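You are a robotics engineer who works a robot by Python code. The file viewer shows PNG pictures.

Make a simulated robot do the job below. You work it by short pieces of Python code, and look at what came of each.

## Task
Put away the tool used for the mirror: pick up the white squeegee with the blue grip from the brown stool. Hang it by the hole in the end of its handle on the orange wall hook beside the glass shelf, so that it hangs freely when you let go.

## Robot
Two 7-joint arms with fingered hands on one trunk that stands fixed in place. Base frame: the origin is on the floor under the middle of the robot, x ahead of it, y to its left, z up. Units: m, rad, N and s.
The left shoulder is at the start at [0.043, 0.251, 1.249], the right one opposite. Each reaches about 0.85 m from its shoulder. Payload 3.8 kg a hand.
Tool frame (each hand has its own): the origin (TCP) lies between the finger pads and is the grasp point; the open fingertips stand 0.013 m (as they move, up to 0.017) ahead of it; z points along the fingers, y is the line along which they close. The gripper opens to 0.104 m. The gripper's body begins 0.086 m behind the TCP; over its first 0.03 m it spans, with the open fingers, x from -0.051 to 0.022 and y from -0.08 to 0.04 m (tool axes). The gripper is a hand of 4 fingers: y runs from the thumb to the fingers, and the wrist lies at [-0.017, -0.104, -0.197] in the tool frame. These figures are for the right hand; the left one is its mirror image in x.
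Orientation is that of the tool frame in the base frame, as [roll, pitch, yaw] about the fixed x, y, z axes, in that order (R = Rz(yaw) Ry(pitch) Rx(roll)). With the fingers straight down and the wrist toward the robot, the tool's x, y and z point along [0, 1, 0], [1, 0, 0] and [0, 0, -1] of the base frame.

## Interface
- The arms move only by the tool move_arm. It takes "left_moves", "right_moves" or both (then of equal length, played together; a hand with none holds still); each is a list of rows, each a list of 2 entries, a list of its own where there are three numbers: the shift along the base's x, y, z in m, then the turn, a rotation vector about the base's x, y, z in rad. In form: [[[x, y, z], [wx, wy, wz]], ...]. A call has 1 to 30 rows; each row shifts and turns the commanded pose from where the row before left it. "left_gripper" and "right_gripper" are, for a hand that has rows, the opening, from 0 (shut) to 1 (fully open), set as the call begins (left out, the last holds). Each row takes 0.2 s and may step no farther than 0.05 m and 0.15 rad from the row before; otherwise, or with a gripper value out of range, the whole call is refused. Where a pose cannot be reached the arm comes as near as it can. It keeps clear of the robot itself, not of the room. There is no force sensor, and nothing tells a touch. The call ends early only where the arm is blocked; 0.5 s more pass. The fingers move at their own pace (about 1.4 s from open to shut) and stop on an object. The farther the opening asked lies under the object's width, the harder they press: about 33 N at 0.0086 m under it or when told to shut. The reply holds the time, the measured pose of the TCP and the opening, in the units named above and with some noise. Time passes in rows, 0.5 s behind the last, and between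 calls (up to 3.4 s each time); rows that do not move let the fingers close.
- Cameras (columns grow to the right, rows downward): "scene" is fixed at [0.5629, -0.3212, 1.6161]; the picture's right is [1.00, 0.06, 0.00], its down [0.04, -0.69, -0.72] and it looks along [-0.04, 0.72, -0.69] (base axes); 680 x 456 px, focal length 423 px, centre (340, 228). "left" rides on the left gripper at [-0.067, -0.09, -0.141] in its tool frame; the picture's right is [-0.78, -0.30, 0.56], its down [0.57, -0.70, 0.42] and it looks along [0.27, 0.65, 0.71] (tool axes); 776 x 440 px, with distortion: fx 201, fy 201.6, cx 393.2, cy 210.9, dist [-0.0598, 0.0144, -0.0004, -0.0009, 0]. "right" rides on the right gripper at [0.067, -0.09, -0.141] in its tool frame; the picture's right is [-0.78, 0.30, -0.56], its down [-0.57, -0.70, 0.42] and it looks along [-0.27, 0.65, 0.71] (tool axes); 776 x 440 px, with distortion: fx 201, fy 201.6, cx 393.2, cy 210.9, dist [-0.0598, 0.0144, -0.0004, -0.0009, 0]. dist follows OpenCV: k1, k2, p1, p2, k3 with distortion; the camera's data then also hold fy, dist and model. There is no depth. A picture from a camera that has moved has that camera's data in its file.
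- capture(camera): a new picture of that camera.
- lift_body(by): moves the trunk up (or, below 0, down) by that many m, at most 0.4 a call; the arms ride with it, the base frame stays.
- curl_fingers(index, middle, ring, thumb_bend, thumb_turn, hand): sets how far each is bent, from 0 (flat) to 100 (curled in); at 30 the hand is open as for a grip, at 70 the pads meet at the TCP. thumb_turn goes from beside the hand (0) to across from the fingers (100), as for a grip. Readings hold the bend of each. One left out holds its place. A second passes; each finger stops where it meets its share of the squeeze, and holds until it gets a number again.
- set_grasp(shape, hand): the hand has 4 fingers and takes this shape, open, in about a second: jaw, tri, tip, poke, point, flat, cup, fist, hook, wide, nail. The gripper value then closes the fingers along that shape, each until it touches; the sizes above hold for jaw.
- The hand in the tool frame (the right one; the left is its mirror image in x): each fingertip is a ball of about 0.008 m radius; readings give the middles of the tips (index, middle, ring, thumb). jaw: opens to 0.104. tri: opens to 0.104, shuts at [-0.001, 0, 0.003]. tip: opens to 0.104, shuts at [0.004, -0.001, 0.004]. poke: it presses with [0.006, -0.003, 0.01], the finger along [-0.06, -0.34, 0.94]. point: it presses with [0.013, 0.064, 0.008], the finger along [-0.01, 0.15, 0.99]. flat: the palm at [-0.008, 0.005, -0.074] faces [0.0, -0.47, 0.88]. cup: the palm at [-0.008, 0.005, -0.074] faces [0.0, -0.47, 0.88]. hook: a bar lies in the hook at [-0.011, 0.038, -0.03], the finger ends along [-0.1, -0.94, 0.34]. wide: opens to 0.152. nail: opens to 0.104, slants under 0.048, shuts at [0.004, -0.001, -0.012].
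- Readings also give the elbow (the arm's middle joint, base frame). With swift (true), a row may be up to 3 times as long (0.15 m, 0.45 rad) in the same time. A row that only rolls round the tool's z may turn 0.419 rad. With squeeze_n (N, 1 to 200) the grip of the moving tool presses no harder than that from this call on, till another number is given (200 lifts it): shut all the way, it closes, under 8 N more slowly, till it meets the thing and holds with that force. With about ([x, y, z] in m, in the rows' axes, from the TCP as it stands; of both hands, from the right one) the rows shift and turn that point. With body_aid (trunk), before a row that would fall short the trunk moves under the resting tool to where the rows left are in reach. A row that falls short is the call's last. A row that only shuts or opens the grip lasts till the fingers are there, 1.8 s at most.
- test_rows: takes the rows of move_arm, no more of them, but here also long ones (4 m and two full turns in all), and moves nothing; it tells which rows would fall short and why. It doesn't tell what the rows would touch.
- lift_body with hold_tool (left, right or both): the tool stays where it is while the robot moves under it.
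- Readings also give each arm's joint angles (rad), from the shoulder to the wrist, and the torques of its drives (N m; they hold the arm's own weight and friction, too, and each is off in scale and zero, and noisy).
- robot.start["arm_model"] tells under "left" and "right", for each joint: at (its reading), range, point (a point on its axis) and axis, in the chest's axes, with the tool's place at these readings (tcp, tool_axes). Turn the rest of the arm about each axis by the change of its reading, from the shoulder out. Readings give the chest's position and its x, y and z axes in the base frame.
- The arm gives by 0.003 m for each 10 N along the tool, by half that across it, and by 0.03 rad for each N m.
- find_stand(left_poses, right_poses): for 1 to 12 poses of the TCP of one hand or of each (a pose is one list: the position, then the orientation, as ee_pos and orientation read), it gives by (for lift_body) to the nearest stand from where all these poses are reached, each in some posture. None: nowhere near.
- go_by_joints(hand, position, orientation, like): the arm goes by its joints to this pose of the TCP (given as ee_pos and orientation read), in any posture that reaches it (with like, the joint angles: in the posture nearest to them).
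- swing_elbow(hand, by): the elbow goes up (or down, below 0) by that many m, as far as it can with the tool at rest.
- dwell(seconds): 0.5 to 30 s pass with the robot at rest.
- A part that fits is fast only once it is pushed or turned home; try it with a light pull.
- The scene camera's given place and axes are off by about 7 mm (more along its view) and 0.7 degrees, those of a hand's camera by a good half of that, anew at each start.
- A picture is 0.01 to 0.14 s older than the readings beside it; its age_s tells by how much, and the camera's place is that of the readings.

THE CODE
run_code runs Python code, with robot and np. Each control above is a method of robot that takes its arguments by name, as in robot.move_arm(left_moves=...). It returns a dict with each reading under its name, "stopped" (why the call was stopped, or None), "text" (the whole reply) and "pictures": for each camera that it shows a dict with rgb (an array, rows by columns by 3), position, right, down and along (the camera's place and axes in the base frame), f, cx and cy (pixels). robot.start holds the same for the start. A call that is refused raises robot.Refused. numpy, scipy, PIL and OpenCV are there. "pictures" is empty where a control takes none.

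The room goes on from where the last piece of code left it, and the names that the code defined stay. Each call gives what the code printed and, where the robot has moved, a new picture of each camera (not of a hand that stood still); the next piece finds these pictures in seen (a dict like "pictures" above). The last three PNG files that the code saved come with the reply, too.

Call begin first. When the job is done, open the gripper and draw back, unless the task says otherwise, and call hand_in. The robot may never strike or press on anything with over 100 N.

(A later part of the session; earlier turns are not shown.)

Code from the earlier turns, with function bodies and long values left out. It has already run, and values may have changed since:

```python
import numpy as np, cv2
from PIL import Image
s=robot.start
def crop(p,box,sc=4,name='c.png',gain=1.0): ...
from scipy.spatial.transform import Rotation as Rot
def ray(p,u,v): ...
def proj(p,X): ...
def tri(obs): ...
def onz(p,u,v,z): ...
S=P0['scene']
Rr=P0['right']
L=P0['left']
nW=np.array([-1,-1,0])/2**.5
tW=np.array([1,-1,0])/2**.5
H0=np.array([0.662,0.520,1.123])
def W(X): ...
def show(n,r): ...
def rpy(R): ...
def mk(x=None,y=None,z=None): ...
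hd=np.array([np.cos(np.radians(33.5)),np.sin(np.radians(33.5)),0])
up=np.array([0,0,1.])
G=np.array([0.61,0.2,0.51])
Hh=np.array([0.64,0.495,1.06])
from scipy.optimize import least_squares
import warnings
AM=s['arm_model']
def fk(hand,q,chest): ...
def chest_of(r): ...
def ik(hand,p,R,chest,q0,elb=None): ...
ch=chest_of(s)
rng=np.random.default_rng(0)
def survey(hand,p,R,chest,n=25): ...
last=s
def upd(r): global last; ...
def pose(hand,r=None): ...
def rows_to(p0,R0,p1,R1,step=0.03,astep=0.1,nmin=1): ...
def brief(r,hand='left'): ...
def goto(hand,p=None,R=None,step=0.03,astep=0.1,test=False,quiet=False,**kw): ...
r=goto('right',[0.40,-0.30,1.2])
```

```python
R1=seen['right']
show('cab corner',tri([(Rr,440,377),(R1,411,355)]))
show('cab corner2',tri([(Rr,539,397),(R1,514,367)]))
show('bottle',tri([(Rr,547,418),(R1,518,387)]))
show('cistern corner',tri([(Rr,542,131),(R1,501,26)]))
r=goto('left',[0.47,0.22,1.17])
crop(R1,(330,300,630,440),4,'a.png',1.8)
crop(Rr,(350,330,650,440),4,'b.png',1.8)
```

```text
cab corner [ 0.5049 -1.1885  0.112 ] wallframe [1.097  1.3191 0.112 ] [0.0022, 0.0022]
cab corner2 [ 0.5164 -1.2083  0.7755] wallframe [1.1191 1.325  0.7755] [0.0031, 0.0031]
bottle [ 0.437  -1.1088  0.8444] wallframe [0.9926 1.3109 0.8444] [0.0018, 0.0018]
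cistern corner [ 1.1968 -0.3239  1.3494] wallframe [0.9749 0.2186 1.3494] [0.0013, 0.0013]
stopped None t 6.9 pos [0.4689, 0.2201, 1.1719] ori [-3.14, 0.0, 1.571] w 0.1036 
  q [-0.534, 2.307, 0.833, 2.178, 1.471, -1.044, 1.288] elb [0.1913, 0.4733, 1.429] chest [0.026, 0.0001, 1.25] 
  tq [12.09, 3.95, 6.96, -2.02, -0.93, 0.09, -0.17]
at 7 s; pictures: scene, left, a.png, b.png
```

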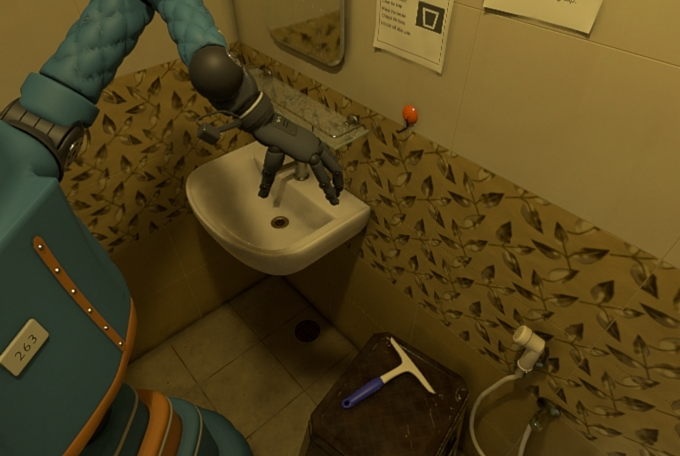

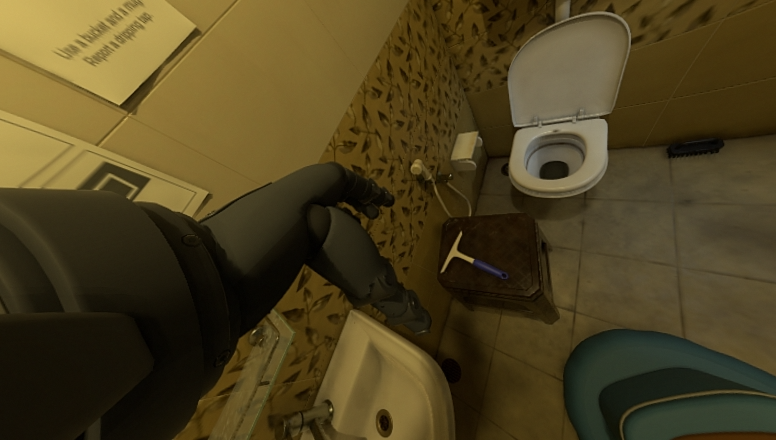

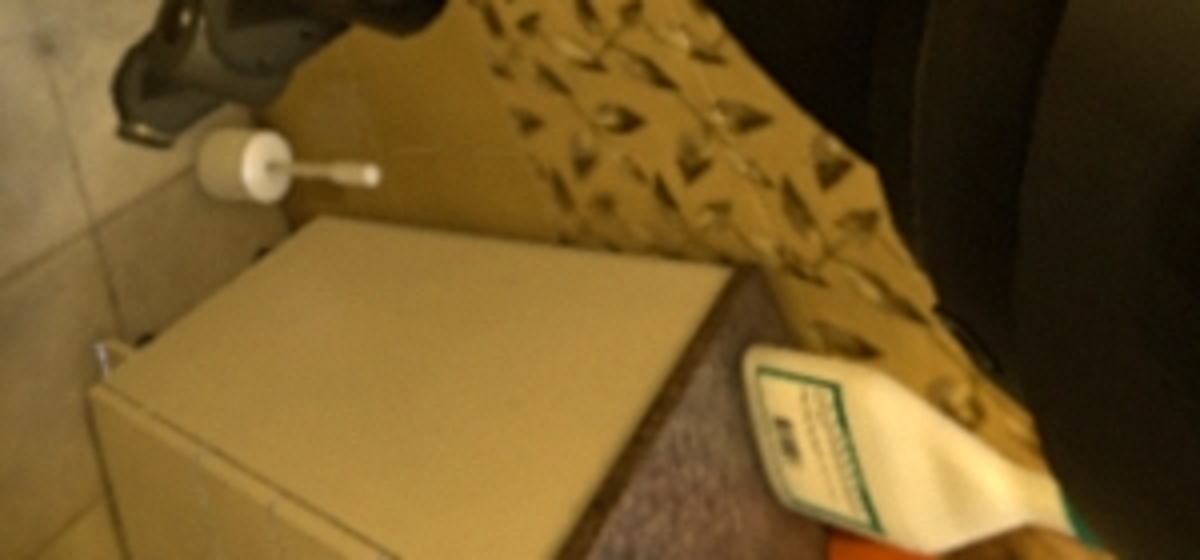

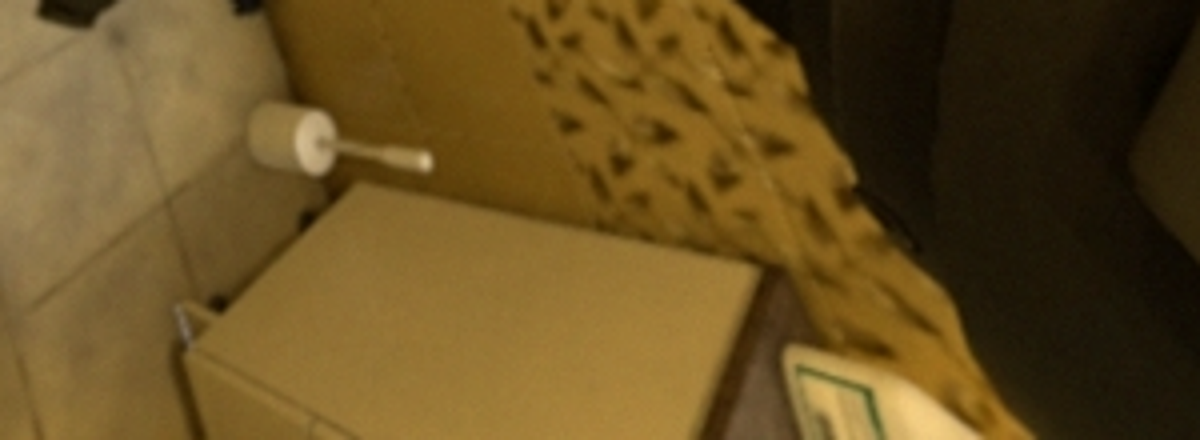

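```python
Rh=mk(x=-up,z=-nW)
def B(t,n,z): return np.array([H0[0],H0[1],0])+t*tW+n*nW+z*up
ch=chest_of(last)
p1=B(0.12,0.28,1.10);print(p1)
survey('left',p1,Rh,ch,30)
def sweep(hand,q0,q1,ch,extra=None,n=10):
    for a in np.linspace(0,1,n+1):
        q=np.array(q0)*(1-a)+np.array(q1)*a
        p,R,pts=fk(hand,q,ch)
        print(round(a,1),'tcpW',np.round(W(p),2),'elbW',np.round(W(pts[3]),2),'wrW',np.round(W(pts[5]),2),'' if extra is None else [np.round(W(p+R@e),2) for e in extra])
```

```text
[0.5489 0.2372 1.1   ]
[ 0.66 -0.17 -0.52  1.35 -1.57 -1.99  2.74] elb [0.24 0.18 1.  ] wr [0.48 0.02 1.08]
[ 0.66 -0.17 -0.52  1.35 -1.57 -1.99  2.74] elb [0.24 0.18 1.  ] wr [0.48 0.02 1.08]
[ 0.62 -0.23 -0.43  1.35 -1.66 -1.91  2.74] elb [0.23 0.16 1.  ] wr [0.48 0.02 1.08]
[ 0.59 -0.32 -0.32  1.35 -1.77 -1.81  2.76] elb [0.22 0.14 1.  ] wr [0.48 0.02 1.08]
[ 0.57 -0.38 -0.24  1.35 -1.85 -1.74  2.77] elb [0.21 0.12 1.  ] wr [0.48 0.02 1.08]
[ 0.57 -0.38 -0.24  1.35 -1.85 -1.74  2.77] elb [0.21 0.12 1.  ] wr [0.48 0.02 1.08]
[ 0.57 -0.38 -0.24  1.35 -1.85 -1.74  2.77] elb [0.21 0.12 1.  ] wr [0.48 0.02 1.08]
[ 0.57 -0.38 -0.24  1.35 -1.85 -1.74  2.77] elb [0.21 0.12 1.  ] wr [0.48 0.02 1.08]
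[ 0.66 -0.17 -0.52  1.35  1.57  1.99 -0.4 ] elb [0.24 0.18 1.  ] wr [0.48 0.02 1.08]
[ 0.66 -0.17 -0.52  1.35  1.57  1.99 -0.4 ] elb [0.24 0.18 1.  ] wr [0.48 0.02 1.08]
[ 0.66 -0.17 -0.52  1.35  1.57  1.99 -0.4 ] elb [0.24 0.18 1.  ] wr [0.48 0.02 1.08]
[ 0.57 -0.38 -0.24  1.35  1.29  1.74 -0.37] elb [0.21 0.12 1.  ] wr [0.48 0.02 1.08]
[ 0.57 -0.38 -0.24  1.35  1.29  1.74 -0.37] elb [0.21 0.12 1.  ] wr [0.48 0.02 1.08]
[ 0.57 -0.38 -0.24  1.35  1.29  1.74 -0.37] elb [0.21 0.12 1.  ] wr [0.48 0.02 1.08]
[ 0.57 -0.38 -0.24  1.35  1.29  1.74 -0.37] elb [0.21 0.12 1.  ] wr [0.48 0.02 1.08]
[ 0.57 -0.38 -0.24  1.35  1.29  1.74 -0.37] elb [0.21 0.12 1.  ] wr [0.48 0.02 1.08]
at 7 s; pictures: none, as the robot has not moved
```

```python
p1=B(0.04,0.21,1.13);print(p1)
q1,e=ik('left',p1,Rh,ch,np.array([0.7,-0.15,0.1,1.3,1.3,1.5,-0.2]));print(q1,e)
sweep('left',last['left_joint angles'],q1,ch)
```

```text
[0.5418 0.3432 1.13  ]
[ 0.5216 -0.3323 -0.0285  1.6238  1.3086  1.4602 -0.5223] 1.020241555403194e-06
0.0 tcpW [0.07 0.35 1.17] elbW [-0.3   0.37  1.43] wrW [-0.01  0.41  1.37] 
0.1 tcpW [0.07 0.3  1.22] elbW [-0.37  0.36  1.39] wrW [-0.08  0.35  1.38] 
0.2 tcpW [0.05 0.25 1.27] elbW [-0.43  0.37  1.32] wrW [-0.14  0.3   1.37] 
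0.3 tcpW [0.01 0.2  1.31] elbW [-0.46  0.38  1.24] wrW [-0.2   0.26  1.33] 
0.4 tcpW [-0.04  0.15  1.32] elbW [-0.46  0.4   1.16] wrW [-0.24  0.23  1.27] 
0.5 tcpW [-0.08  0.12  1.31] elbW [-0.43  0.42  1.08] wrW [-0.24  0.22  1.2 ] 
0.6 tcpW [-0.11  0.1   1.28] elbW [-0.38  0.45  1.02] wrW [-0.2   0.23  1.13] 
0.7 tcpW [-0.12  0.09  1.23] elbW [-0.3   0.47  0.97] wrW [-0.14  0.25  1.07] 
0.8 tcpW [-0.09  0.11  1.18] elbW [-0.22  0.51  0.95] wrW [-0.05  0.28  1.05] 
0.9 tcpW [-0.03  0.15  1.14] elbW [-0.13  0.55  0.96] wrW [0.05 0.34 1.06] 
1.0 tcpW [0.04 0.21 1.13] elbW [-0.06  0.59  0.99] wrW [0.14 0.41 1.11]
at 7 s; pictures: none, as the robot has not moved
```

```python
Rg=mk(x=hd,z=-up)
p1=np.array([0.55,0.12,0.98])
survey('left',p1,Rg,ch,50)
for dz in(-0.27,-0.3,-0.4):
    print('grasp',dz);survey('left',G,Rg,(ch[0]+[0.03,0,dz],ch[1]),30)
```

```text
[ 1.91  0.59 -2.22  1.62  1.92 -0.44 -0.18] elb [0.32 0.41 1.31] wr [0.51 0.22 1.18]
[ 1.89  0.6  -2.19  1.62  1.9  -0.46 -0.16] elb [0.32 0.41 1.31] wr [0.51 0.22 1.18]
[ 1.74  0.66 -1.96  1.62  1.71 -0.6  -0.09] elb [0.31 0.43 1.27] wr [0.51 0.22 1.18]
[ 1.57  0.7  -1.71  1.62  1.56 -0.75 -0.08] elb [0.31 0.43 1.23] wr [0.51 0.22 1.18]
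[ 1.35  0.7  -1.4   1.62  1.42 -0.93 -0.1 ] elb [0.3  0.43 1.18] wr [0.51 0.22 1.18]
[ 1.27  0.68 -1.27  1.62  1.36 -1.   -0.12] elb [0.3  0.43 1.16] wr [0.51 0.22 1.18]
[ 1.12  0.63 -1.05  1.62  1.26 -1.14 -0.16] elb [0.29 0.42 1.13] wr [0.51 0.22 1.18]
[ 0.89  0.45 -0.66  1.62  1.04 -1.4  -0.28] elb [0.28 0.37 1.07] wr [0.51 0.22 1.18]
[ 0.8   0.32 -0.46  1.62  0.9  -1.54 -0.37] elb [0.27 0.34 1.04] wr [0.51 0.22 1.18]
[ 0.7  -0.09 -0.01  1.62  0.46 -1.82 -0.72] elb [0.26 0.22 1.01] wr [0.51 0.22 1.18]
[ 0.75 -0.38  0.31  1.62  0.08 -1.91 -1.04] elb [0.26 0.14 1.03] wr [0.51 0.22 1.18]
[ 1.89  0.6  -2.18  1.62 -1.25  0.46  2.98] elb [0.32 0.41 1.31] wr [0.51 0.22 1.18]
[ 1.11  0.62 -1.03  1.62 -1.89  1.15  2.98] elb [0.29 0.42 1.12] wr [0.51 0.22 1.18]
[ 1.11  0.62 -1.03  1.62 -1.89  1.15  2.98] elb [0.29 0.42 1.12] wr [0.51 0.22 1.18]
[ 0.71  0.02 -0.12  1.62 -2.56  1.77  2.52] elb [0.26 0.25 1.01] wr [0.51 0.22 1.18]
grasp -0.27
[ 1.15  0.59 -1.61  1.05  1.88 -0.57 -0.83] elb [0.32 0.4  0.85] wr [0.57 0.3  0.71]
[ 1.09  0.59 -1.49  1.05  1.77 -0.62 -0.8 ] elb [0.32 0.4  0.83] wr [0.57 0.3  0.71]
[ 0.87  0.52 -1.02  1.05  1.41 -0.84 -0.8 ] elb [0.29 0.39 0.79] wr [0.57 0.3  0.71]
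[ 0.85  0.52 -0.98  1.05  1.39 -0.85 -0.8 ] elb [0.29 0.39 0.79] wr [0.57 0.3  0.71]
[ 0.63  0.2  -0.19  1.05  0.81 -1.22 -1.01] elb [0.27 0.31 0.73] wr [0.57 0.3  0.71]
[ 0.97  0.56 -1.24  1.05 -1.57  0.73  2.36] elb [0.3  0.4  0.81] wr [0.57 0.3  0.71]
[ 0.78  0.46 -0.79  1.05 -1.88  0.94  2.31] elb [0.28 0.37 0.77] wr [0.57 0.3  0.71]
[ 0.77  0.45 -0.76  1.05 -1.91  0.96  2.31] elb [0.28 0.37 0.77] wr [0.57 0.3  0.71]
[ 0.7   0.36 -0.53  1.05 -2.07  1.06  2.25] elb [0.28 0.35 0.75] wr [0.57 0.3  0.71]
[ 0.66  0.29 -0.37  1.05 -2.19  1.14  2.2 ] elb [0.27 0.33 0.74] wr [0.57 0.3  0.71]
[ 0.66  0.29 -0.36  1.05 -2.2   1.14  2.19] elb [0.27 0.33 0.74] wr [0.57 0.3  0.71]
[ 0.93 -0.38  1.16  1.05  2.84  1.4   1.42] elb [0.32 0.15 0.79] wr [0.57 0.3  0.71]
[ 0.93 -0.38  1.16  1.05  2.84  1.4   1.42] elb [0.32 0.15 0.79] wr [0.57 0.3  0.71]
[ 0.93 -0.38  1.16  1.05  2.84  1.4   1.42] elb [0.32 0.15 0.79] wr [0.57 0.3  0.71]
[ 1.32 -0.38  1.99  1.05  2.27  1.18  1.08] elb [0.36 0.15 0.87] wr [0.57 0.3  0.71]
[ 1.32 -0.38  1.99  1.05  2.27  1.18  1.08] elb [0.36 0.15 0.87] wr [0.57 0.3  0.71]
[ 1.54 -0.21  2.55  1.05  1.87  0.93  0.92] elb [0.39 0.2  0.93] wr [0.57 0.3  0.71]
grasp -0.3
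[ 1.17  0.64 -1.55  1.15  1.76 -0.63 -0.71] elb [0.32 0.42 0.83] wr [0.57 0.3  0.71]
[ 0.91  0.58 -1.05  1.15  1.41 -0.86 -0.7 ] elb [0.3  0.4  0.77] wr [0.57 0.3  0.71]
[ 0.63  0.02  0.14  1.15  0.52 -1.42 -1.12] elb [0.27 0.26 0.69] wr [0.57 0.3  0.71]
[ 0.68 -0.17  0.47  1.15  0.23 -1.5  -1.32] elb [0.28 0.21 0.71] wr [0.57 0.3  0.71]
[ 1.56  0.5  -2.37  1.15 -0.28  0.33  1.86] elb [0.36 0.38 0.91] wr [0.57 0.3  0.71]
[ 1.53  0.52 -2.31  1.15 -0.42  0.34  1.95] elb [0.36 0.39 0.9 ] wr [0.57 0.3  0.71]
[ 0.95  0.6  -1.13  1.15 -1.68  0.82  2.44] elb [0.3  0.41 0.78] wr [0.57 0.3  0.71]
[ 0.91  0.58 -1.05  1.15 -1.73  0.86  2.44] elb [0.3  0.4  0.77] wr [0.57 0.3  0.71]
[ 0.8   0.51 -0.79  1.15 -1.9   0.99  2.4 ] elb [0.28 0.39 0.75] wr [0.57 0.3  0.71]
[ 0.71  0.4  -0.54  1.15 -2.07  1.12  2.33] elb [0.28 0.36 0.72] wr [0.57 0.3  0.71]
[ 1.62 -0.24  2.55  1.15  1.86  0.96  0.91] elb [0.39 0.19 0.92] wr [0.57 0.3  0.71]
[ 1.62 -0.24  2.55  1.15  1.86  0.96  0.91] elb [0.39 0.19 0.92] wr [0.57 0.3  0.71]
[ 1.62 -0.24  2.55  1.15  1.86  0.96  0.91] elb [0.39 0.19 0.92] wr [0.57 0.3  0.71]
[ 1.62 -0.24  2.55  1.15  1.86  0.96  0.91] elb [0.39 0.19 0.92] wr [0.57 0.3  0.71]
[ 1.62 -0.24  2.55  1.15  1.86  0.96  0.91] elb [0.39 0.19 0.92] wr [0.57 0.3  0.71]
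grasp -0.4
[ 1.02  0.68 -1.02  1.38  1.39 -1.02 -0.51] elb [0.3  0.43 0.71] wr [0.57 0.3  0.71]
[ 1.    0.67 -0.98  1.38  1.37 -1.04 -0.51] elb [0.3  0.43 0.71] wr [0.57 0.3  0.71]
[ 0.78  0.47 -0.51  1.38  1.07 -1.32 -0.62] elb [0.29 0.38 0.65] wr [0.57 0.3  0.71]
[ 0.76  0.42 -0.43  1.38  1.01 -1.37 -0.65] elb [0.28 0.37 0.64] wr [0.57 0.3  0.71]
[ 0.71  0.31 -0.25  1.38  0.87 -1.48 -0.73] elb [0.28 0.34 0.62] wr [0.57 0.3  0.71]
[ 0.73 -0.15  0.35  1.38  0.28 -1.75 -1.14] elb [0.29 0.21 0.62] wr [0.57 0.3  0.71]
[ 0.88 -0.38  0.75  1.38 -0.12 -1.77 -1.44] elb [0.31 0.15 0.66] wr [0.57 0.3  0.71]
[ 1.88  0.52 -2.55  1.38 -0.2   0.34  1.95] elb [0.36 0.39 0.9 ] wr [0.57 0.3  0.71]
[ 1.88  0.52 -2.55  1.38 -0.2   0.34  1.95] elb [0.36 0.39 0.9 ] wr [0.57 0.3  0.71]
[ 1.4   0.75 -1.65  1.38 -1.39  0.71  2.64] elb [0.32 0.45 0.79] wr [0.57 0.3  0.71]
[ 1.36  0.75 -1.59  1.38 -1.43  0.73  2.64] elb [0.32 0.45 0.78] wr [0.57 0.3  0.71]
[ 1.13  0.72 -1.21  1.38 -1.65  0.92  2.65] elb [0.31 0.44 0.73] wr [0.57 0.3  0.71]
[ 0.9   0.6  -0.78  1.38 -1.89  1.15  2.6 ] elb [0.29 0.41 0.68] wr [0.57 0.3  0.71]
[ 0.82  0.53 -0.62  1.38 -2.    1.25  2.56] elb [0.29 0.4  0.66] wr [0.57 0.3  0.71]
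[ 0.75  0.41 -0.42  1.38 -2.14  1.38  2.49] elb [0.28 0.37 0.64] wr [0.57 0.3  0.71]
[ 0.73 -0.13  0.33  1.38 -2.84  1.74  2.02] elb [0.29 0.22 0.62] wr [0.57 0.3  0.71]
at 7 s; pictures: none, as the robot has not moved
```

```python
p1=np.array([0.58,0.17,0.97])
goto('left',p1,Rg,test=True)
r=goto('left',p1,Rg)
```

```text
left hand would fall short: row 10 (row 10: joint 1, 2 at its end (1 is at the shoulder); short by 0.007 m and 0.017 rad; another posture of the arm reaches the last pose; with body_aid the robot looks for a place from which the rows are in reach)
left fingertips at the last pose, as now bent (base frame): [[0.602, 0.114, 0.966], [0.622, 0.126, 0.965], [0.642, 0.139, 0.969], [0.546, 0.22, 0.968]]
stopped None t 9.6 pos [0.5765, 0.171, 0.9741] ori [-3.138, -0.002, 0.613] w 0.1036 
  q [-1.15, 2.552, 0.763, 1.534, 2.321, -0.405, -0.548] elb [0.3101, 0.4148, 1.3229] chest [0.0278, -0.001, 1.2462] 
  tq [18.21, 0.61, 7.24, -0.62, -0.2, 0.57, -0.1]
at 10 s; pictures: scene, left
```

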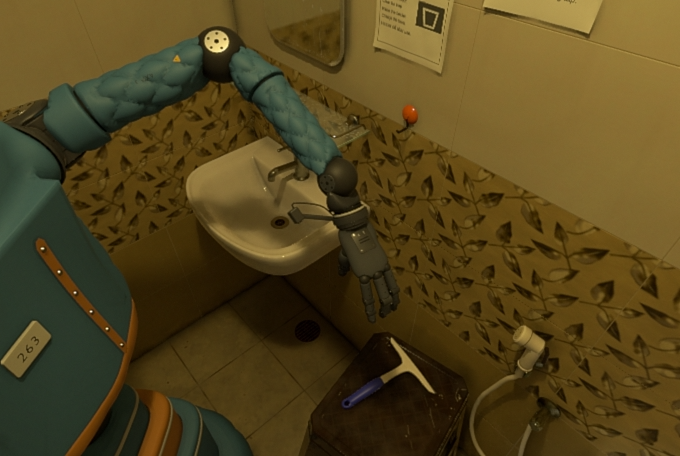

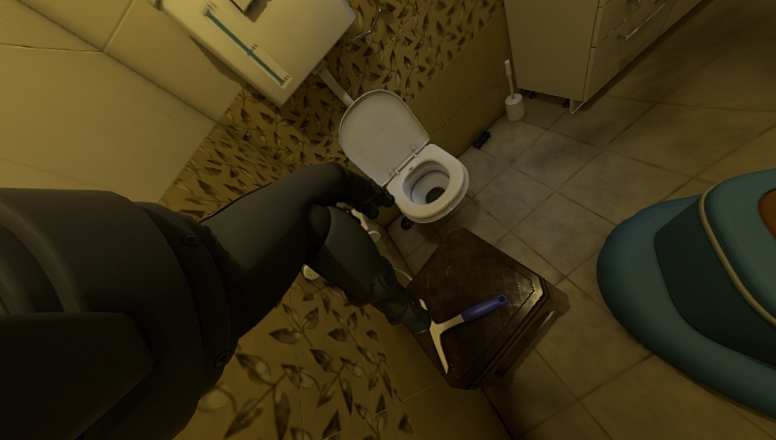

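```python
X=onz(S,281,275,0);print('room corner',X,W(X))
X=onz(S,130,362,0);print('side wall',X,W(X))
def boxd(P,lo,hi):
    d=np.maximum(np.maximum(np.array(lo)-P,P-np.array(hi)),0);return np.linalg.norm(d,axis=1)
def Wm(P): Q=np.atleast_2d(P)-H0; return np.stack([Q@tW,Q@nW,Q[:,2]+H0[2]],1)
def clear(P,rad):
    Q=Wm(P)
    # sink: rounded front corner
    ds=np.minimum(boxd(Q,[-0.66,0,0.6],[-0.07,0.30,0.84]),boxd(Q,[-0.55,0,0.6],[-0.2,0.38,0.84]));ds=np.minimum(ds,boxd(Q,[-0.6,0,0.6],[-0.12,0.345,0.84]))
    return dict(wall=(Q[:,1]-0.0-rad).min(),shelf=(boxd(Q,[-0.62,0,1.06],[-0.09,0.13,1.12])-rad).min(),sink=(ds-rad).min(),tap=(boxd(Q,[-0.42,0,0.8],[-0.3,0.22,1.0])-rad).min(),side=(Q[:,0]+0.8-rad).min(),stool=(boxd(Q,[0.07,0.04,0],[0.45,0.44,0.5])-rad).min())
handpts=np.array([[0,0,0,.02],[0,.06,0,.02],[.035,.06,0,.015],[0,-.06,0,.015],[.01,.03,-.07,.04],[.01,-.04,-.1,.045],[-.067,-.09,-.141,.035],[0.017,-.07,-.15,.045]])
def armpts(q,ch,extra=None):
    p,R,pts=fk('left',q,ch)
    P=[pts[1]+(pts[3]-pts[1])*a for a in np.linspace(0,1,5)]+[pts[3]+(pts[5]-pts[3])*a for a in np.linspace(0,1,6)]
    rad=[.07]*5+[.06]*6
    hp=handpts if extra is None else np.vstack([handpts,extra])
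    P+=list(p+hp[:,:3]@R.T);rad+=list(hp[:,3])
    return np.array(P),np.array(rad)
def pathclear(qs,ch,extra=None):
    for q0,q1 in zip(qs[:-1],qs[1:]):
        m={};tc=[]
        for a in np.linspace(0,1,21):
            q=np.array(q0)*(1-a)+np.array(q1)*a
            c=clear(*armpts(q,ch,extra))
            for k in c:m[k]=round(float(min(m.get(k,9),c[k])),3)
            tc.append(fk('left',q,ch)[0])
        print(m,'tcp',tc[0].round(2),tc[10].round(2),tc[-1].round(2))
ch=chest_of(last)
qA=np.array(last['left_joint angles'])
qB=np.array([-0.5,2.2,0.75,2.15,1.6,-1.0,0.2])
qC=np.array([0.1,1.3,0.4,2.3,1.4,-1.4,0.0])
qD=np.array([0.35,0.4,-0.2,2.1,0.9,-1.6,-0.3])
qE,e=ik('left',np.array([0.58,0.17,0.93]),Rg,ch,np.array([0.7,-0.09,-0.01,1.62,0.46,-1.82,-0.72]));print(qE,e)
pathclear([qA,qB,qC,qD,qE],ch)
for q in [qB,qC,qD,qE]: print(fk('left',q,ch)[2][[3,5]].round(2))
```

```text
room corner [0.1928 0.9978 0.    ] [-0.6696 -0.0061  0.    ]
side wall [-0.3574  0.4991  0.    ] [-0.7061  0.7356  0.    ]
[ 0.7121 -0.0004  0.0585  1.4352  0.5166 -1.7009 -0.8691] 4.81021985433278e-07
{'wall': 0.218, 'shelf': 0.155, 'sink': 0.225, 'tap': 0.295, 'side': 0.401, 'stool': 0.457} tcp [0.57 0.17 0.98] [0.51 0.22 1.07] [0.46 0.28 1.15]
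{'wall': 0.208, 'shelf': 0.099, 'sink': 0.263, 'tap': 0.171, 'side': 0.276, 'stool': 0.617} tcp [0.46 0.28 1.15] [0.42 0.38 1.16] [0.4  0.38 1.13]
{'wall': 0.223, 'shelf': 0.109, 'sink': 0.083, 'tap': 0.126, 'side': 0.285, 'stool': 0.424} tcp [0.4  0.38 1.13] [0.42 0.32 1.01] [0.43 0.16 0.94]
{'wall': 0.208, 'shelf': 0.15, 'sink': 0.083, 'tap': 0.18, 'side': 0.48, 'stool': 0.41} tcp [0.43 0.16 0.94] [0.53 0.19 0.94] [0.58 0.17 0.93]
[[0.17 0.5  1.41]
 [0.37 0.28 1.36]]
[[0.07 0.56 1.17]
 [0.29 0.42 1.32]]
[[0.16 0.37 0.97]
 [0.39 0.27 1.13]]
[[0.26 0.25 1.01]
 [0.54 0.27 1.13]]
at 10 s; pictures: none, as the robot has not moved
```

```python
def gj(q,hand='left'):
    ch=chest_of(last);p,R,_=fk(hand,q,ch)
    r=upd(robot.go_by_joints(hand=hand,position=p.tolist(),orientation=rpy(R).tolist(),like=[float(a) for a in q]))
    brief(r,hand);return r
for q in [qB,qC,qD,qE]:
    r=gj(q)
    if r['stopped'] or np.abs(np.array(r['left_joint angles'])-q).max()>0.35: print('deviates');break
```

```text
stopped None t 11.8 pos [0.4567, 0.279, 1.154] ori [-2.908, -0.37, 0.747] w 0.1036 
  q [-0.466, 2.232, 0.703, 2.154, 1.618, -0.965, 0.208] elb [0.1711, 0.493, 1.4209] chest [0.0271, 0.0002, 1.248] 
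  tq [11.17, 5.54, 7.18, -2.06, -0.66, 0.29, -0.2]
stopped None t 15.1 pos [0.3997, 0.3786, 1.1306] ori [3.099, -0.223, 0.995] w 0.1036 
  q [0.079, 1.306, 0.415, 2.309, 1.398, -1.393, 0.007] elb [0.0734, 0.5645, 1.1794] chest [0.0259, -0.0002, 1.2508] 
  tq [7.36, 10.27, 7.32, 1.53, -0.6, 0.59, -0.16]
stopped None t 18.1 pos [0.432, 0.1609, 0.9501] ori [3.084, 0.065, 0.659] w 0.1036 
  q [0.361, 0.433, -0.227, 2.117, 0.916, -1.583, -0.258] elb [0.1578, 0.3773, 0.9744] chest [0.0266, -0.0, 1.2491] 
  tq [10.86, 3.15, 4.42, 5.72, 0.08, 0.72, -0.22]
stopped None t 20.0 pos [0.5794, 0.1714, 0.9326] ori [3.139, -0.001, 0.583] w 0.1036 
  q [0.705, 0.033, 0.016, 1.456, 0.559, -1.691, -0.833] elb [0.2598, 0.2634, 1.0076] chest [0.0271, -0.0002, 1.2491] 
  tq [16.14, 0.27, 1.16, 7.54, 0.27, 0.43, -0.08]
at 20 s; pictures: scene, left
```

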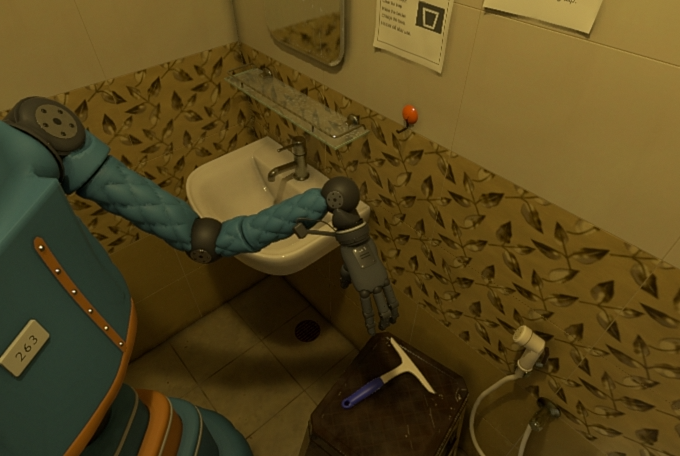

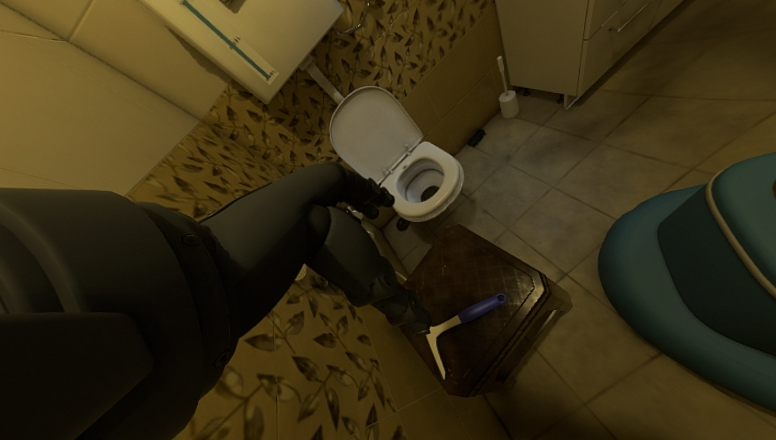

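```python
VIEWS={'E':(seen['left'],last)}
ch=chest_of(last)
pS=B(0.02,0.17,1.07)
qS,e=ik('left',pS,Rh,ch,np.array([0.6,-0.2,0.1,1.4,1.3,1.4,-0.3]));print(qS,e)
qE=np.array(last['left_joint angles'])
qM=np.array([0.55,-0.25,0.0,1.7,0.9,0.0,-0.6])
pathclear([qE,qS],ch)
pathclear([qE,qM,qS],ch)
```

```text
[ 0.4959 -0.2742  0.0793  1.5031  1.3417  1.3825 -0.352 ] 3.476958934628438e-07
{'wall': 0.089, 'shelf': 0.044, 'sink': 0.14, 'tap': 0.247, 'side': 0.485, 'stool': 0.417} tcp [0.58 0.17 0.94] [0.72 0.17 1.15] [0.56 0.39 1.07]
{'wall': 0.195, 'shelf': 0.167, 'sink': 0.14, 'tap': 0.249, 'side': 0.485, 'stool': 0.417} tcp [0.58 0.17 0.94] [0.68 0.08 1.08] [0.67 0.15 1.24]
{'wall': 0.118, 'shelf': 0.044, 'sink': 0.182, 'tap': 0.247, 'side': 0.485, 'stool': 0.449} tcp [0.67 0.15 1.24] [0.64 0.29 1.2 ] [0.56 0.39 1.07]
at 20 s; pictures: none, as the robot has not moved
```

```python
r=upd(robot.move_arm(left_moves=[[[0,0,0],[0,0,0]]],left_gripper=0.25))
pS=B(0.03,0.18,1.07)
qS,e=ik('left',pS,Rh,ch,qS);print(qS,e)
qM=np.array([0.55,-0.25,0.0,1.6,0.9,0.0,-0.6])
r=gj(qM)
r=gj(qS)
```

```text
[ 0.4965 -0.2944  0.0609  1.4906  1.3215  1.4051 -0.3437] 6.083066681126828e-08
stopped None t 26.1 pos [0.6919, 0.1315, 1.1992] ori [1.631, 0.473, 1.281] w 0.0257 
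  q [0.621, 0.117, -0.396, 1.611, 1.775, 0.403, -1.107] elb [0.2393, 0.2781, 0.9907] chest [0.0274, -0.0012, 1.2494] 
  tq [16.32, -0.27, 3.21, 7.16, -0.76, -0.31, -0.16]
stopped None t 28.7 pos [0.5551, 0.3703, 1.0707] ori [1.282, 1.567, 2.065] w 0.0257 
  q [0.555, 0.086, -0.391, 1.506, 1.742, 1.822, -0.37] elb [0.22, 0.2668, 0.9798] chest [0.0273, -0.001, 1.2492] 
  tq [14.88, -0.53, 2.16, 6.45, -1.44, -0.53, -0.27]
at 29 s; pictures: scene, left
```

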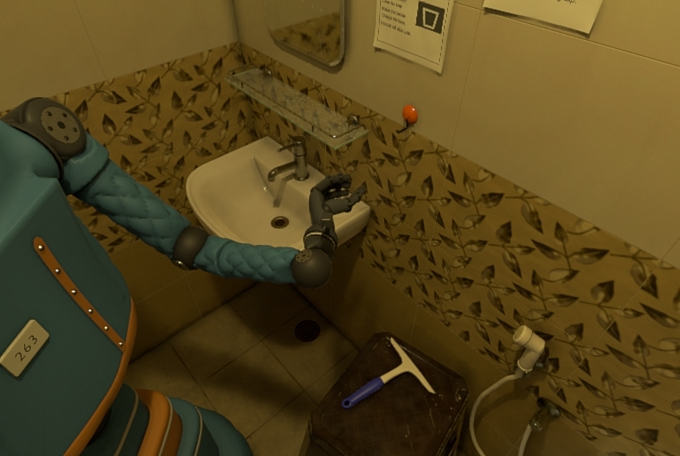

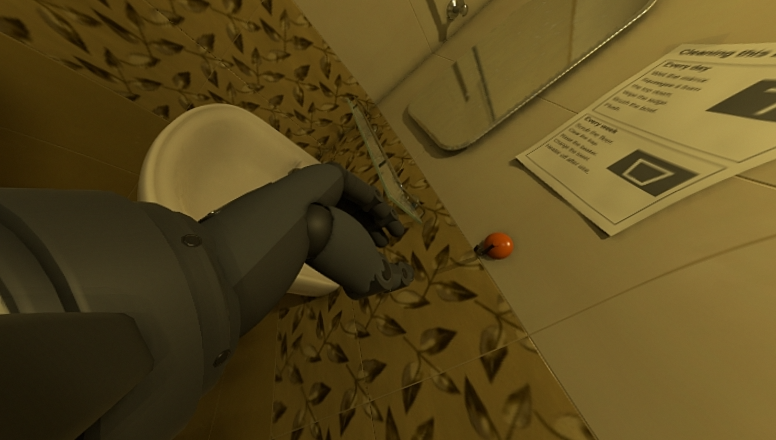

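```python
HV=[(seen['left'],last)]
def snap(cam='left'):
    r=robot.capture(camera=cam);return r['pictures'][cam]
def can(hand,p,R):
    p0,R0=pose(hand);rows=rows_to(p0,R0,p,R,0.03,0.1)
    t=robot.test_rows(**{hand+'_moves':rows[:30]})['text']
    ok=t.startswith('every row')
    if not ok: print(t)
    return ok
for t,n,z in [(0.0,0.09,1.06),(0.0,0.07,1.0),(0.08,0.06,1.03),(0.05,0.08,1.12)]:
    if not can('left',B(t,n,z),Rh): continue
    r=goto('left',B(t,n,z),Rh,step=0.02)
    HV.append((snap(),last))
def tile(ims,cols,name):
    w=max(i.width for i in ims);h=max(i.height for i in ims);rows=(len(ims)+cols-1)//cols
    o=Image.new('RGB',(w*cols,h*rows))
    for k,i in enumerate(ims):o.paste(i,((k%cols)*w,(k//cols)*h))
    o.save(name)
from PIL import ImageDraw
def zoom(p,X=None,half=30,sc=8,gain=1.8,uv=None,marks=None,gamma=1.0):
    u,v=proj(p,X)[0] if uv is None else uv;u=int(round(u));v=int(round(v))
    im=np.clip(255*(np.clip(np.array(p['rgb']).astype(float)*gain/255,0,1))**gamma,0,255).astype(np.uint8)
    im=Image.fromarray(im).crop((u-half,v-half,u+half,v+half)).resize((2*half*sc,2*half*sc),Image.BICUBIC)
    d=ImageDraw.Draw(im);d.text((3,3),f'{u-half},{v-half} x{sc}',fill=(255,255,255))
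    if marks is not None:
        for a,b in proj(p,np.array(marks)):
            x=(a-(u-half)+0.5)*sc;y=(b-(v-half)+0.5)*sc;d.ellipse((x-2,y-2,x+2,y+2),fill=(0,255,0))
    return im
tile([zoom(p,B(0,0.012,1.13),35,8) for p,_ in HV],3,'a.png')
```

```text
stopped None t 30.9 pos [0.5993, 0.4553, 1.06] ori [-2.989, 1.566, -2.203] w 0.0257 
  q [0.642, 0.182, -0.283, 1.307, 1.866, 1.658, -0.257] elb [0.2407, 0.3008, 0.9957] chest [0.0274, -0.0007, 1.2494] 
  tq [16.36, 1.59, 2.03, 6.52, -1.59, -0.4, -0.19]
stopped None t 32.1 pos [0.6119, 0.4723, 1.0001] ori [0.04, 1.564, 0.827] w 0.0257 
  q [0.667, 0.161, -0.267, 1.042, 1.848, 1.578, -0.026] elb [0.2486, 0.2937, 1.0038] chest [0.0275, -0.0007, 1.2494] 
  tq [15.54, 1.61, 1.98, 7.24, -1.42, -0.15, -0.27]
stopped None t 34.2 pos [0.6754, 0.4186, 1.0312] ori [-2.816, 1.566, -2.03] w 0.0257 
  q [0.986, 0.002, -0.279, 0.559, 1.801, 1.578, 0.108] elb [0.3175, 0.2431, 1.0768] chest [0.0278, -0.001, 1.2494] 
  tq [18.93, 0.64, 0.58, 6.9, -1.53, 0.01, -0.22]
stopped None t 36.3 pos [0.6431, 0.43, 1.1186] ori [-0.212, 1.565, 0.572] w 0.0257 
  q [0.834, 0.11, -0.293, 1.162, 1.834, 1.66, -0.311] elb [0.2882, 0.28, 1.0395] chest [0.0278, -0.0008, 1.249] 
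  tq [18.03, 0.42, 2.0, 6.75, -1.48, -0.52, -0.21]
at 36 s; pictures: scene, left, a.png
```

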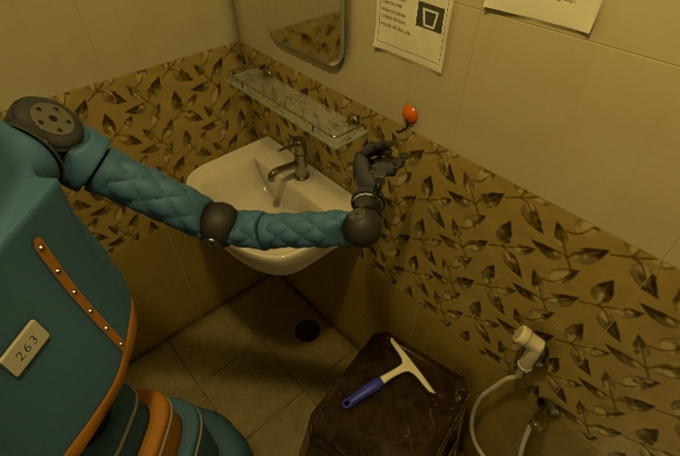

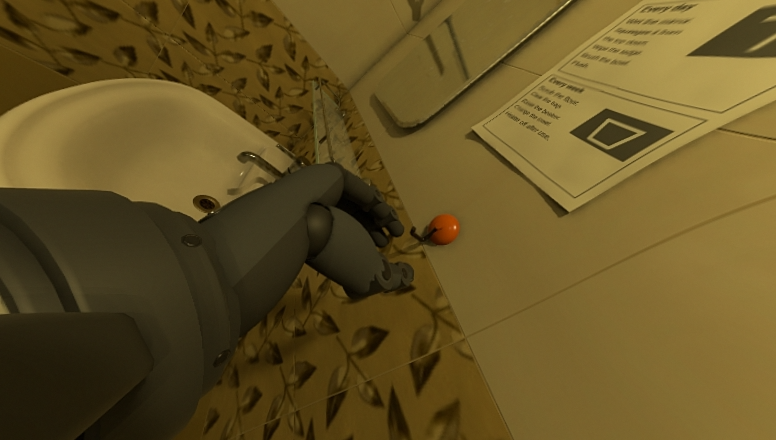

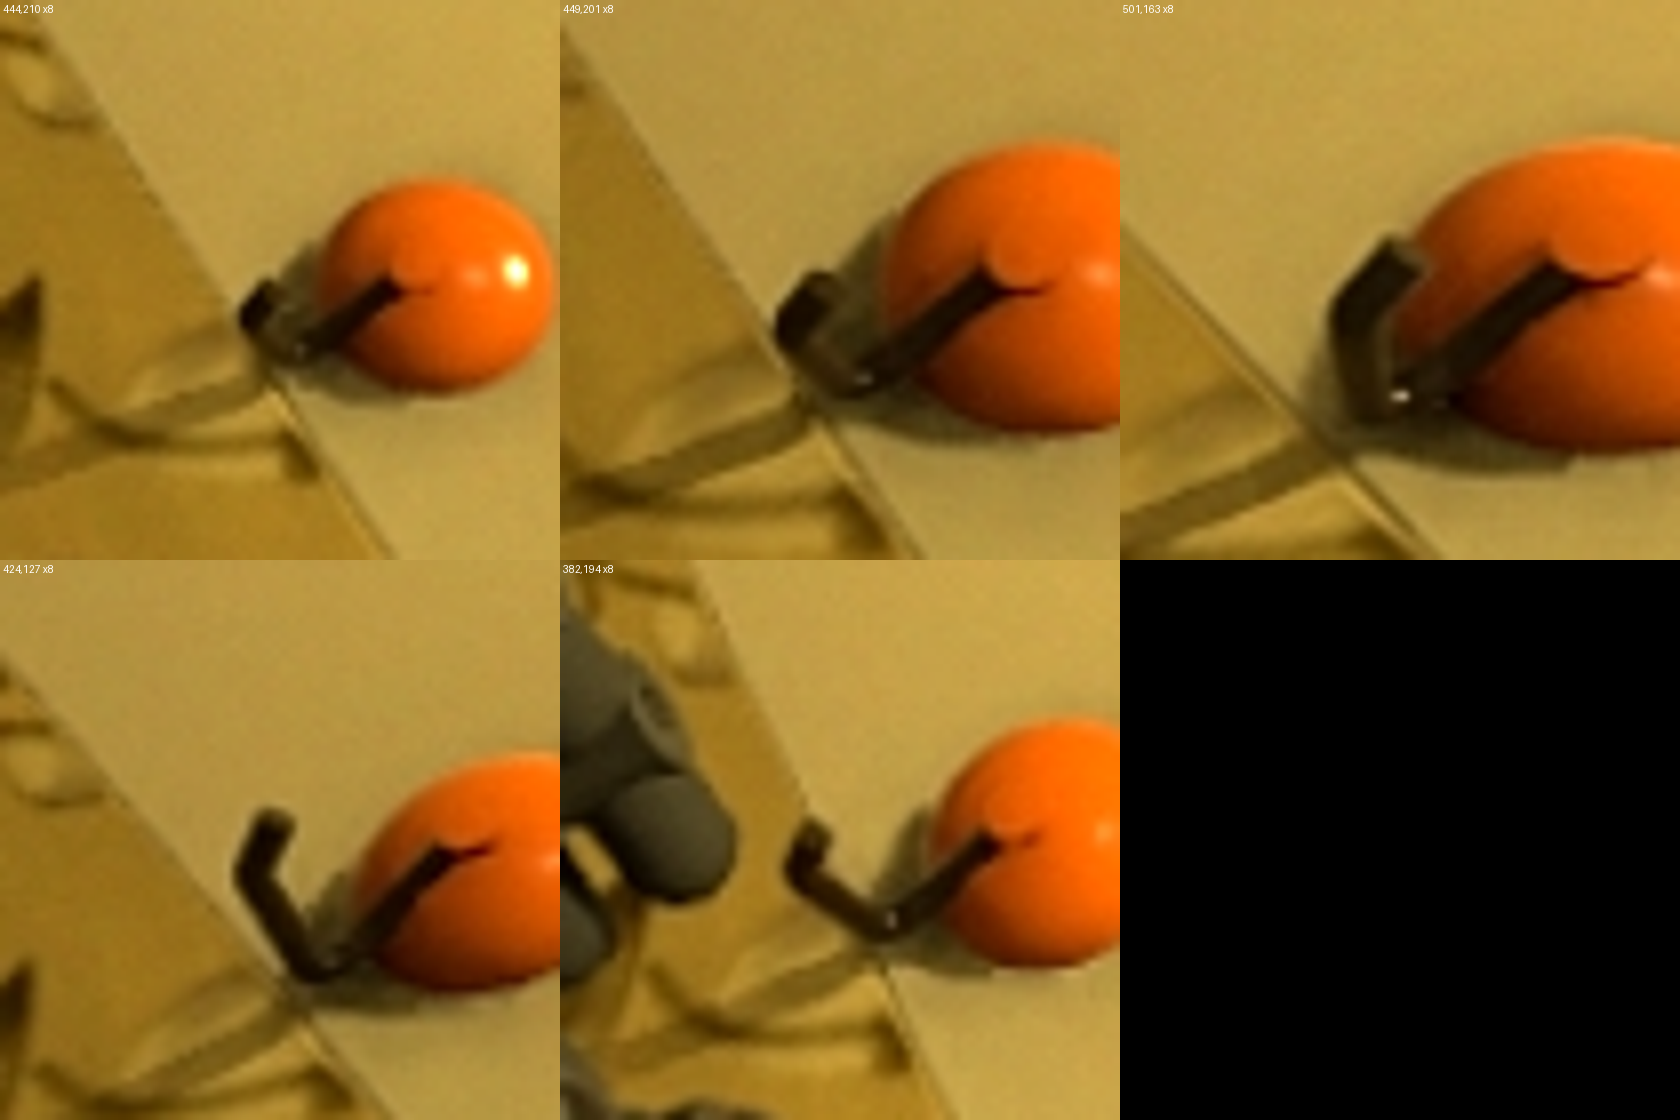

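```python
org=[(444,210),(449,201),(501,163),(424,127),(382,194)]
pts={'tip':[(270,290),(262,283),(285,252),(276,262),(255,270)],
'bend':[(255,320),(233,325),(232,320),(250,313),(240,312)],
'elbow':[(295,355),(290,382),(265,405),(315,408),(325,367)],
'root':[(393,285),(430,278),(445,272),(445,293),(430,282)]}
HK={}
for k,v in pts.items():
    res=tri([(HV[i][0],org[i][0]+v[i][0]/8-.5,org[i][1]+v[i][1]/8-.5) for i in range(5)]);show(k,res);HK[k]=res[0]
tile([zoom(p,B(0,0.012,1.13),35,8,marks=list(HK.values())) for p,_ in HV]+[zoom(S,B(0,0.012,1.13),20,14,marks=list(HK.values()))],3,'a.png')
```

```text
tip [0.6484 0.5024 1.1286] wallframe [0.0028 0.0221 1.1286] [0.0015, 0.0012, 0.001, 0.0015, 0.0011]
bend [0.6529 0.5061 1.1221] wallframe [0.0034 0.0162 1.1221] [0.0016, 0.001, 0.0008, 0.001, 0.0007]
elbow [0.6715 0.5231 1.1237] wallframe [ 0.0045 -0.0089  1.1237] [0.0012, 0.0011, 0.0012, 0.0008, 0.0005]
root [0.6679 0.5191 1.1473] wallframe [ 0.0048 -0.0035  1.1473] [0.0013, 0.0013, 0.0016, 0.0019, 0.0002]
at 36 s; pictures: a.png
```

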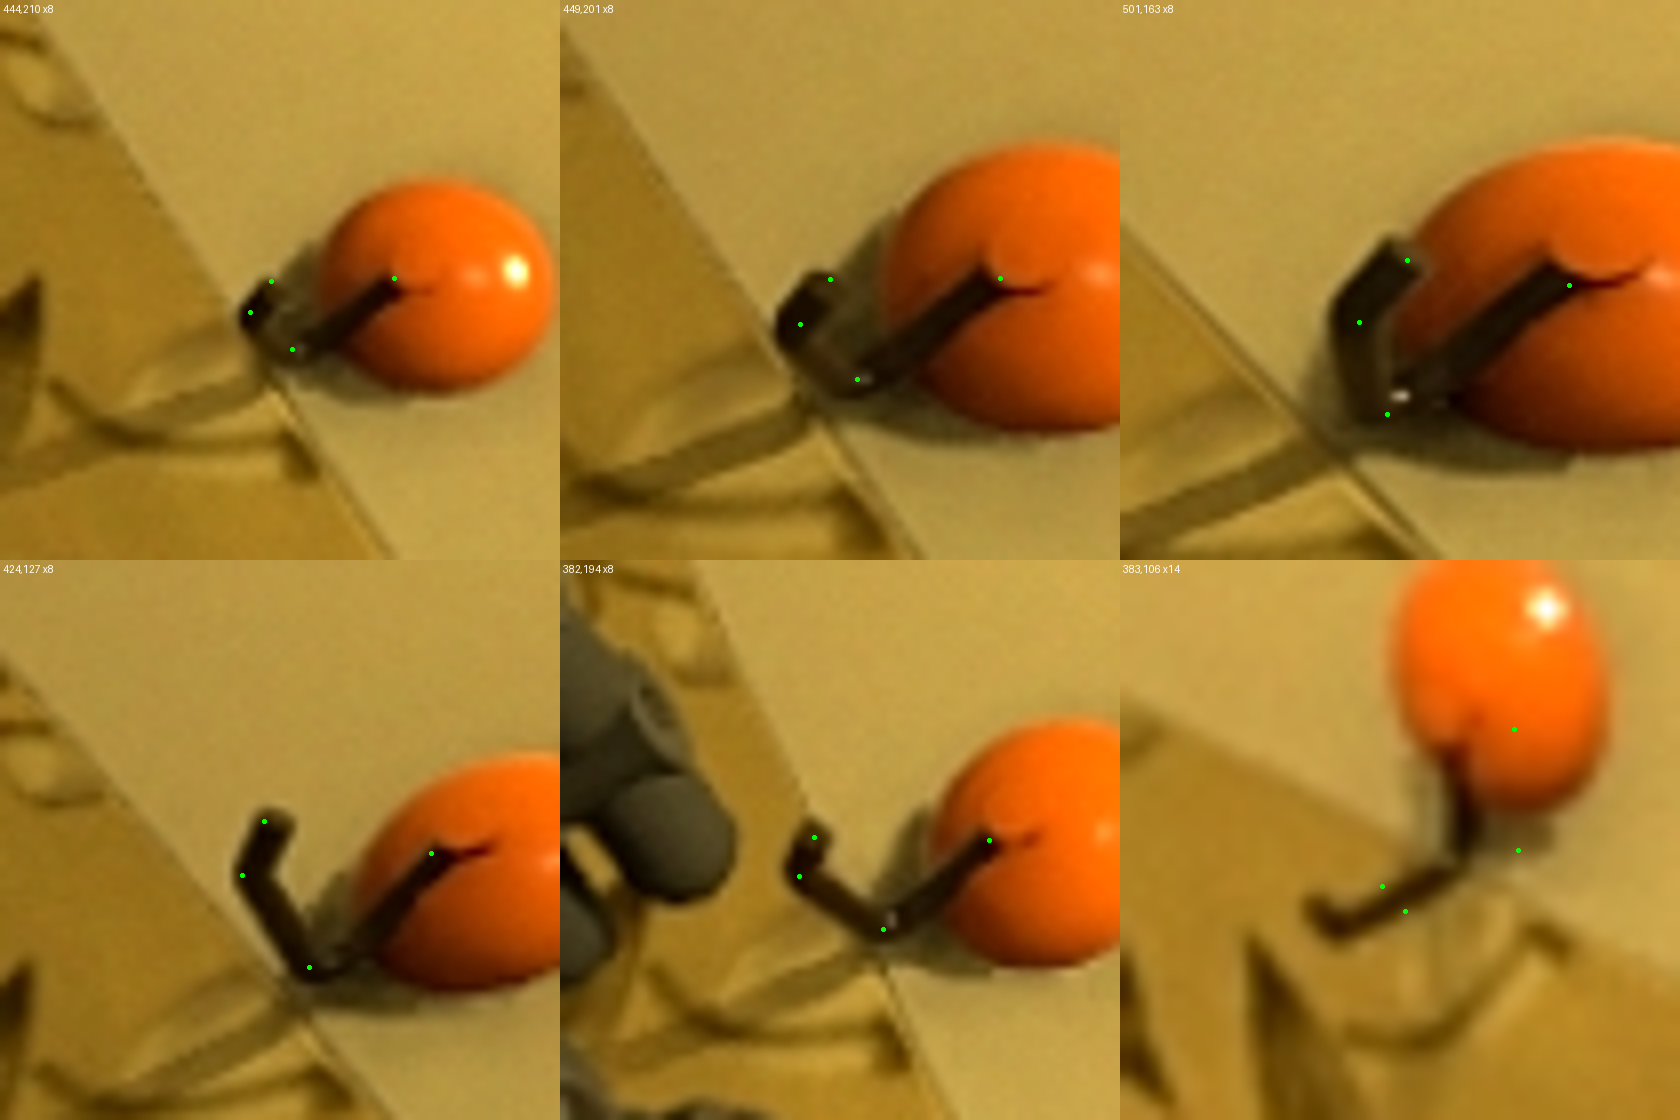

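```python
ALL=[(L,s),VIEWS['E']]+HV
r=goto('left',B(0.03,0.18,1.07),Rh,quiet=True)
qM=np.array([0.621, 0.117, -0.396, 1.611, 1.775, 0.403, -1.107])
r=gj(qM);ALL.append((snap(),last))
r=gj(qE);ALL.append((snap(),last))
r=upd(robot.lift_body(by=-0.12));brief(r);print(r['chest axes'],r['right_ee_pos'],r['trunk travel left (down, up)'])
ALL.append((snap(),last))
```

```text
stopped None t 39.7 pos [0.6886, 0.13, 1.1994] ori [1.63, 0.468, 1.281] w 0.0257 
  q [0.813, 0.394, -0.799, 1.623, 1.946, 0.756, -0.935] elb [0.2674, 0.3567, 1.0394] chest [0.0276, -0.0009, 1.2492] 
  tq [16.11, 0.9, 5.92, 6.28, -0.94, 0.07, -0.11]
stopped None t 43.7 pos [0.5784, 0.17, 0.9368] ori [3.137, -0.004, 0.58] w 0.0257 
  q [0.702, 0.065, -0.024, 1.47, 0.599, -1.677, -0.799] elb [0.2569, 0.2718, 1.0067] chest [0.0275, -0.0009, 1.249] 
  tq [16.75, 0.56, 1.44, 6.84, 0.18, 0.26, -0.1]
stopped None t 45.7 pos [0.577, 0.1704, 0.817] ori [3.14, -0.008, 0.582] w 0.0257 
  q [0.733, 0.286, -0.25, 1.628, 0.831, -1.587, -0.578] elb [0.2715, 0.3367, 0.8853] chest [0.0575, -0.001, 1.1294] 
  tq [15.2, 1.03, 3.8, 6.31, 0.05, 0.58, -0.18]
[[0.9889, 0.0001, -0.1487], [0.0, 1.0, 0.0006], [0.1487, -0.0006, 0.9889]] [0.3969, -0.3038, 1.0809] [-0.28, 0.476]
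at 46 s; pictures: scene, right, left
```

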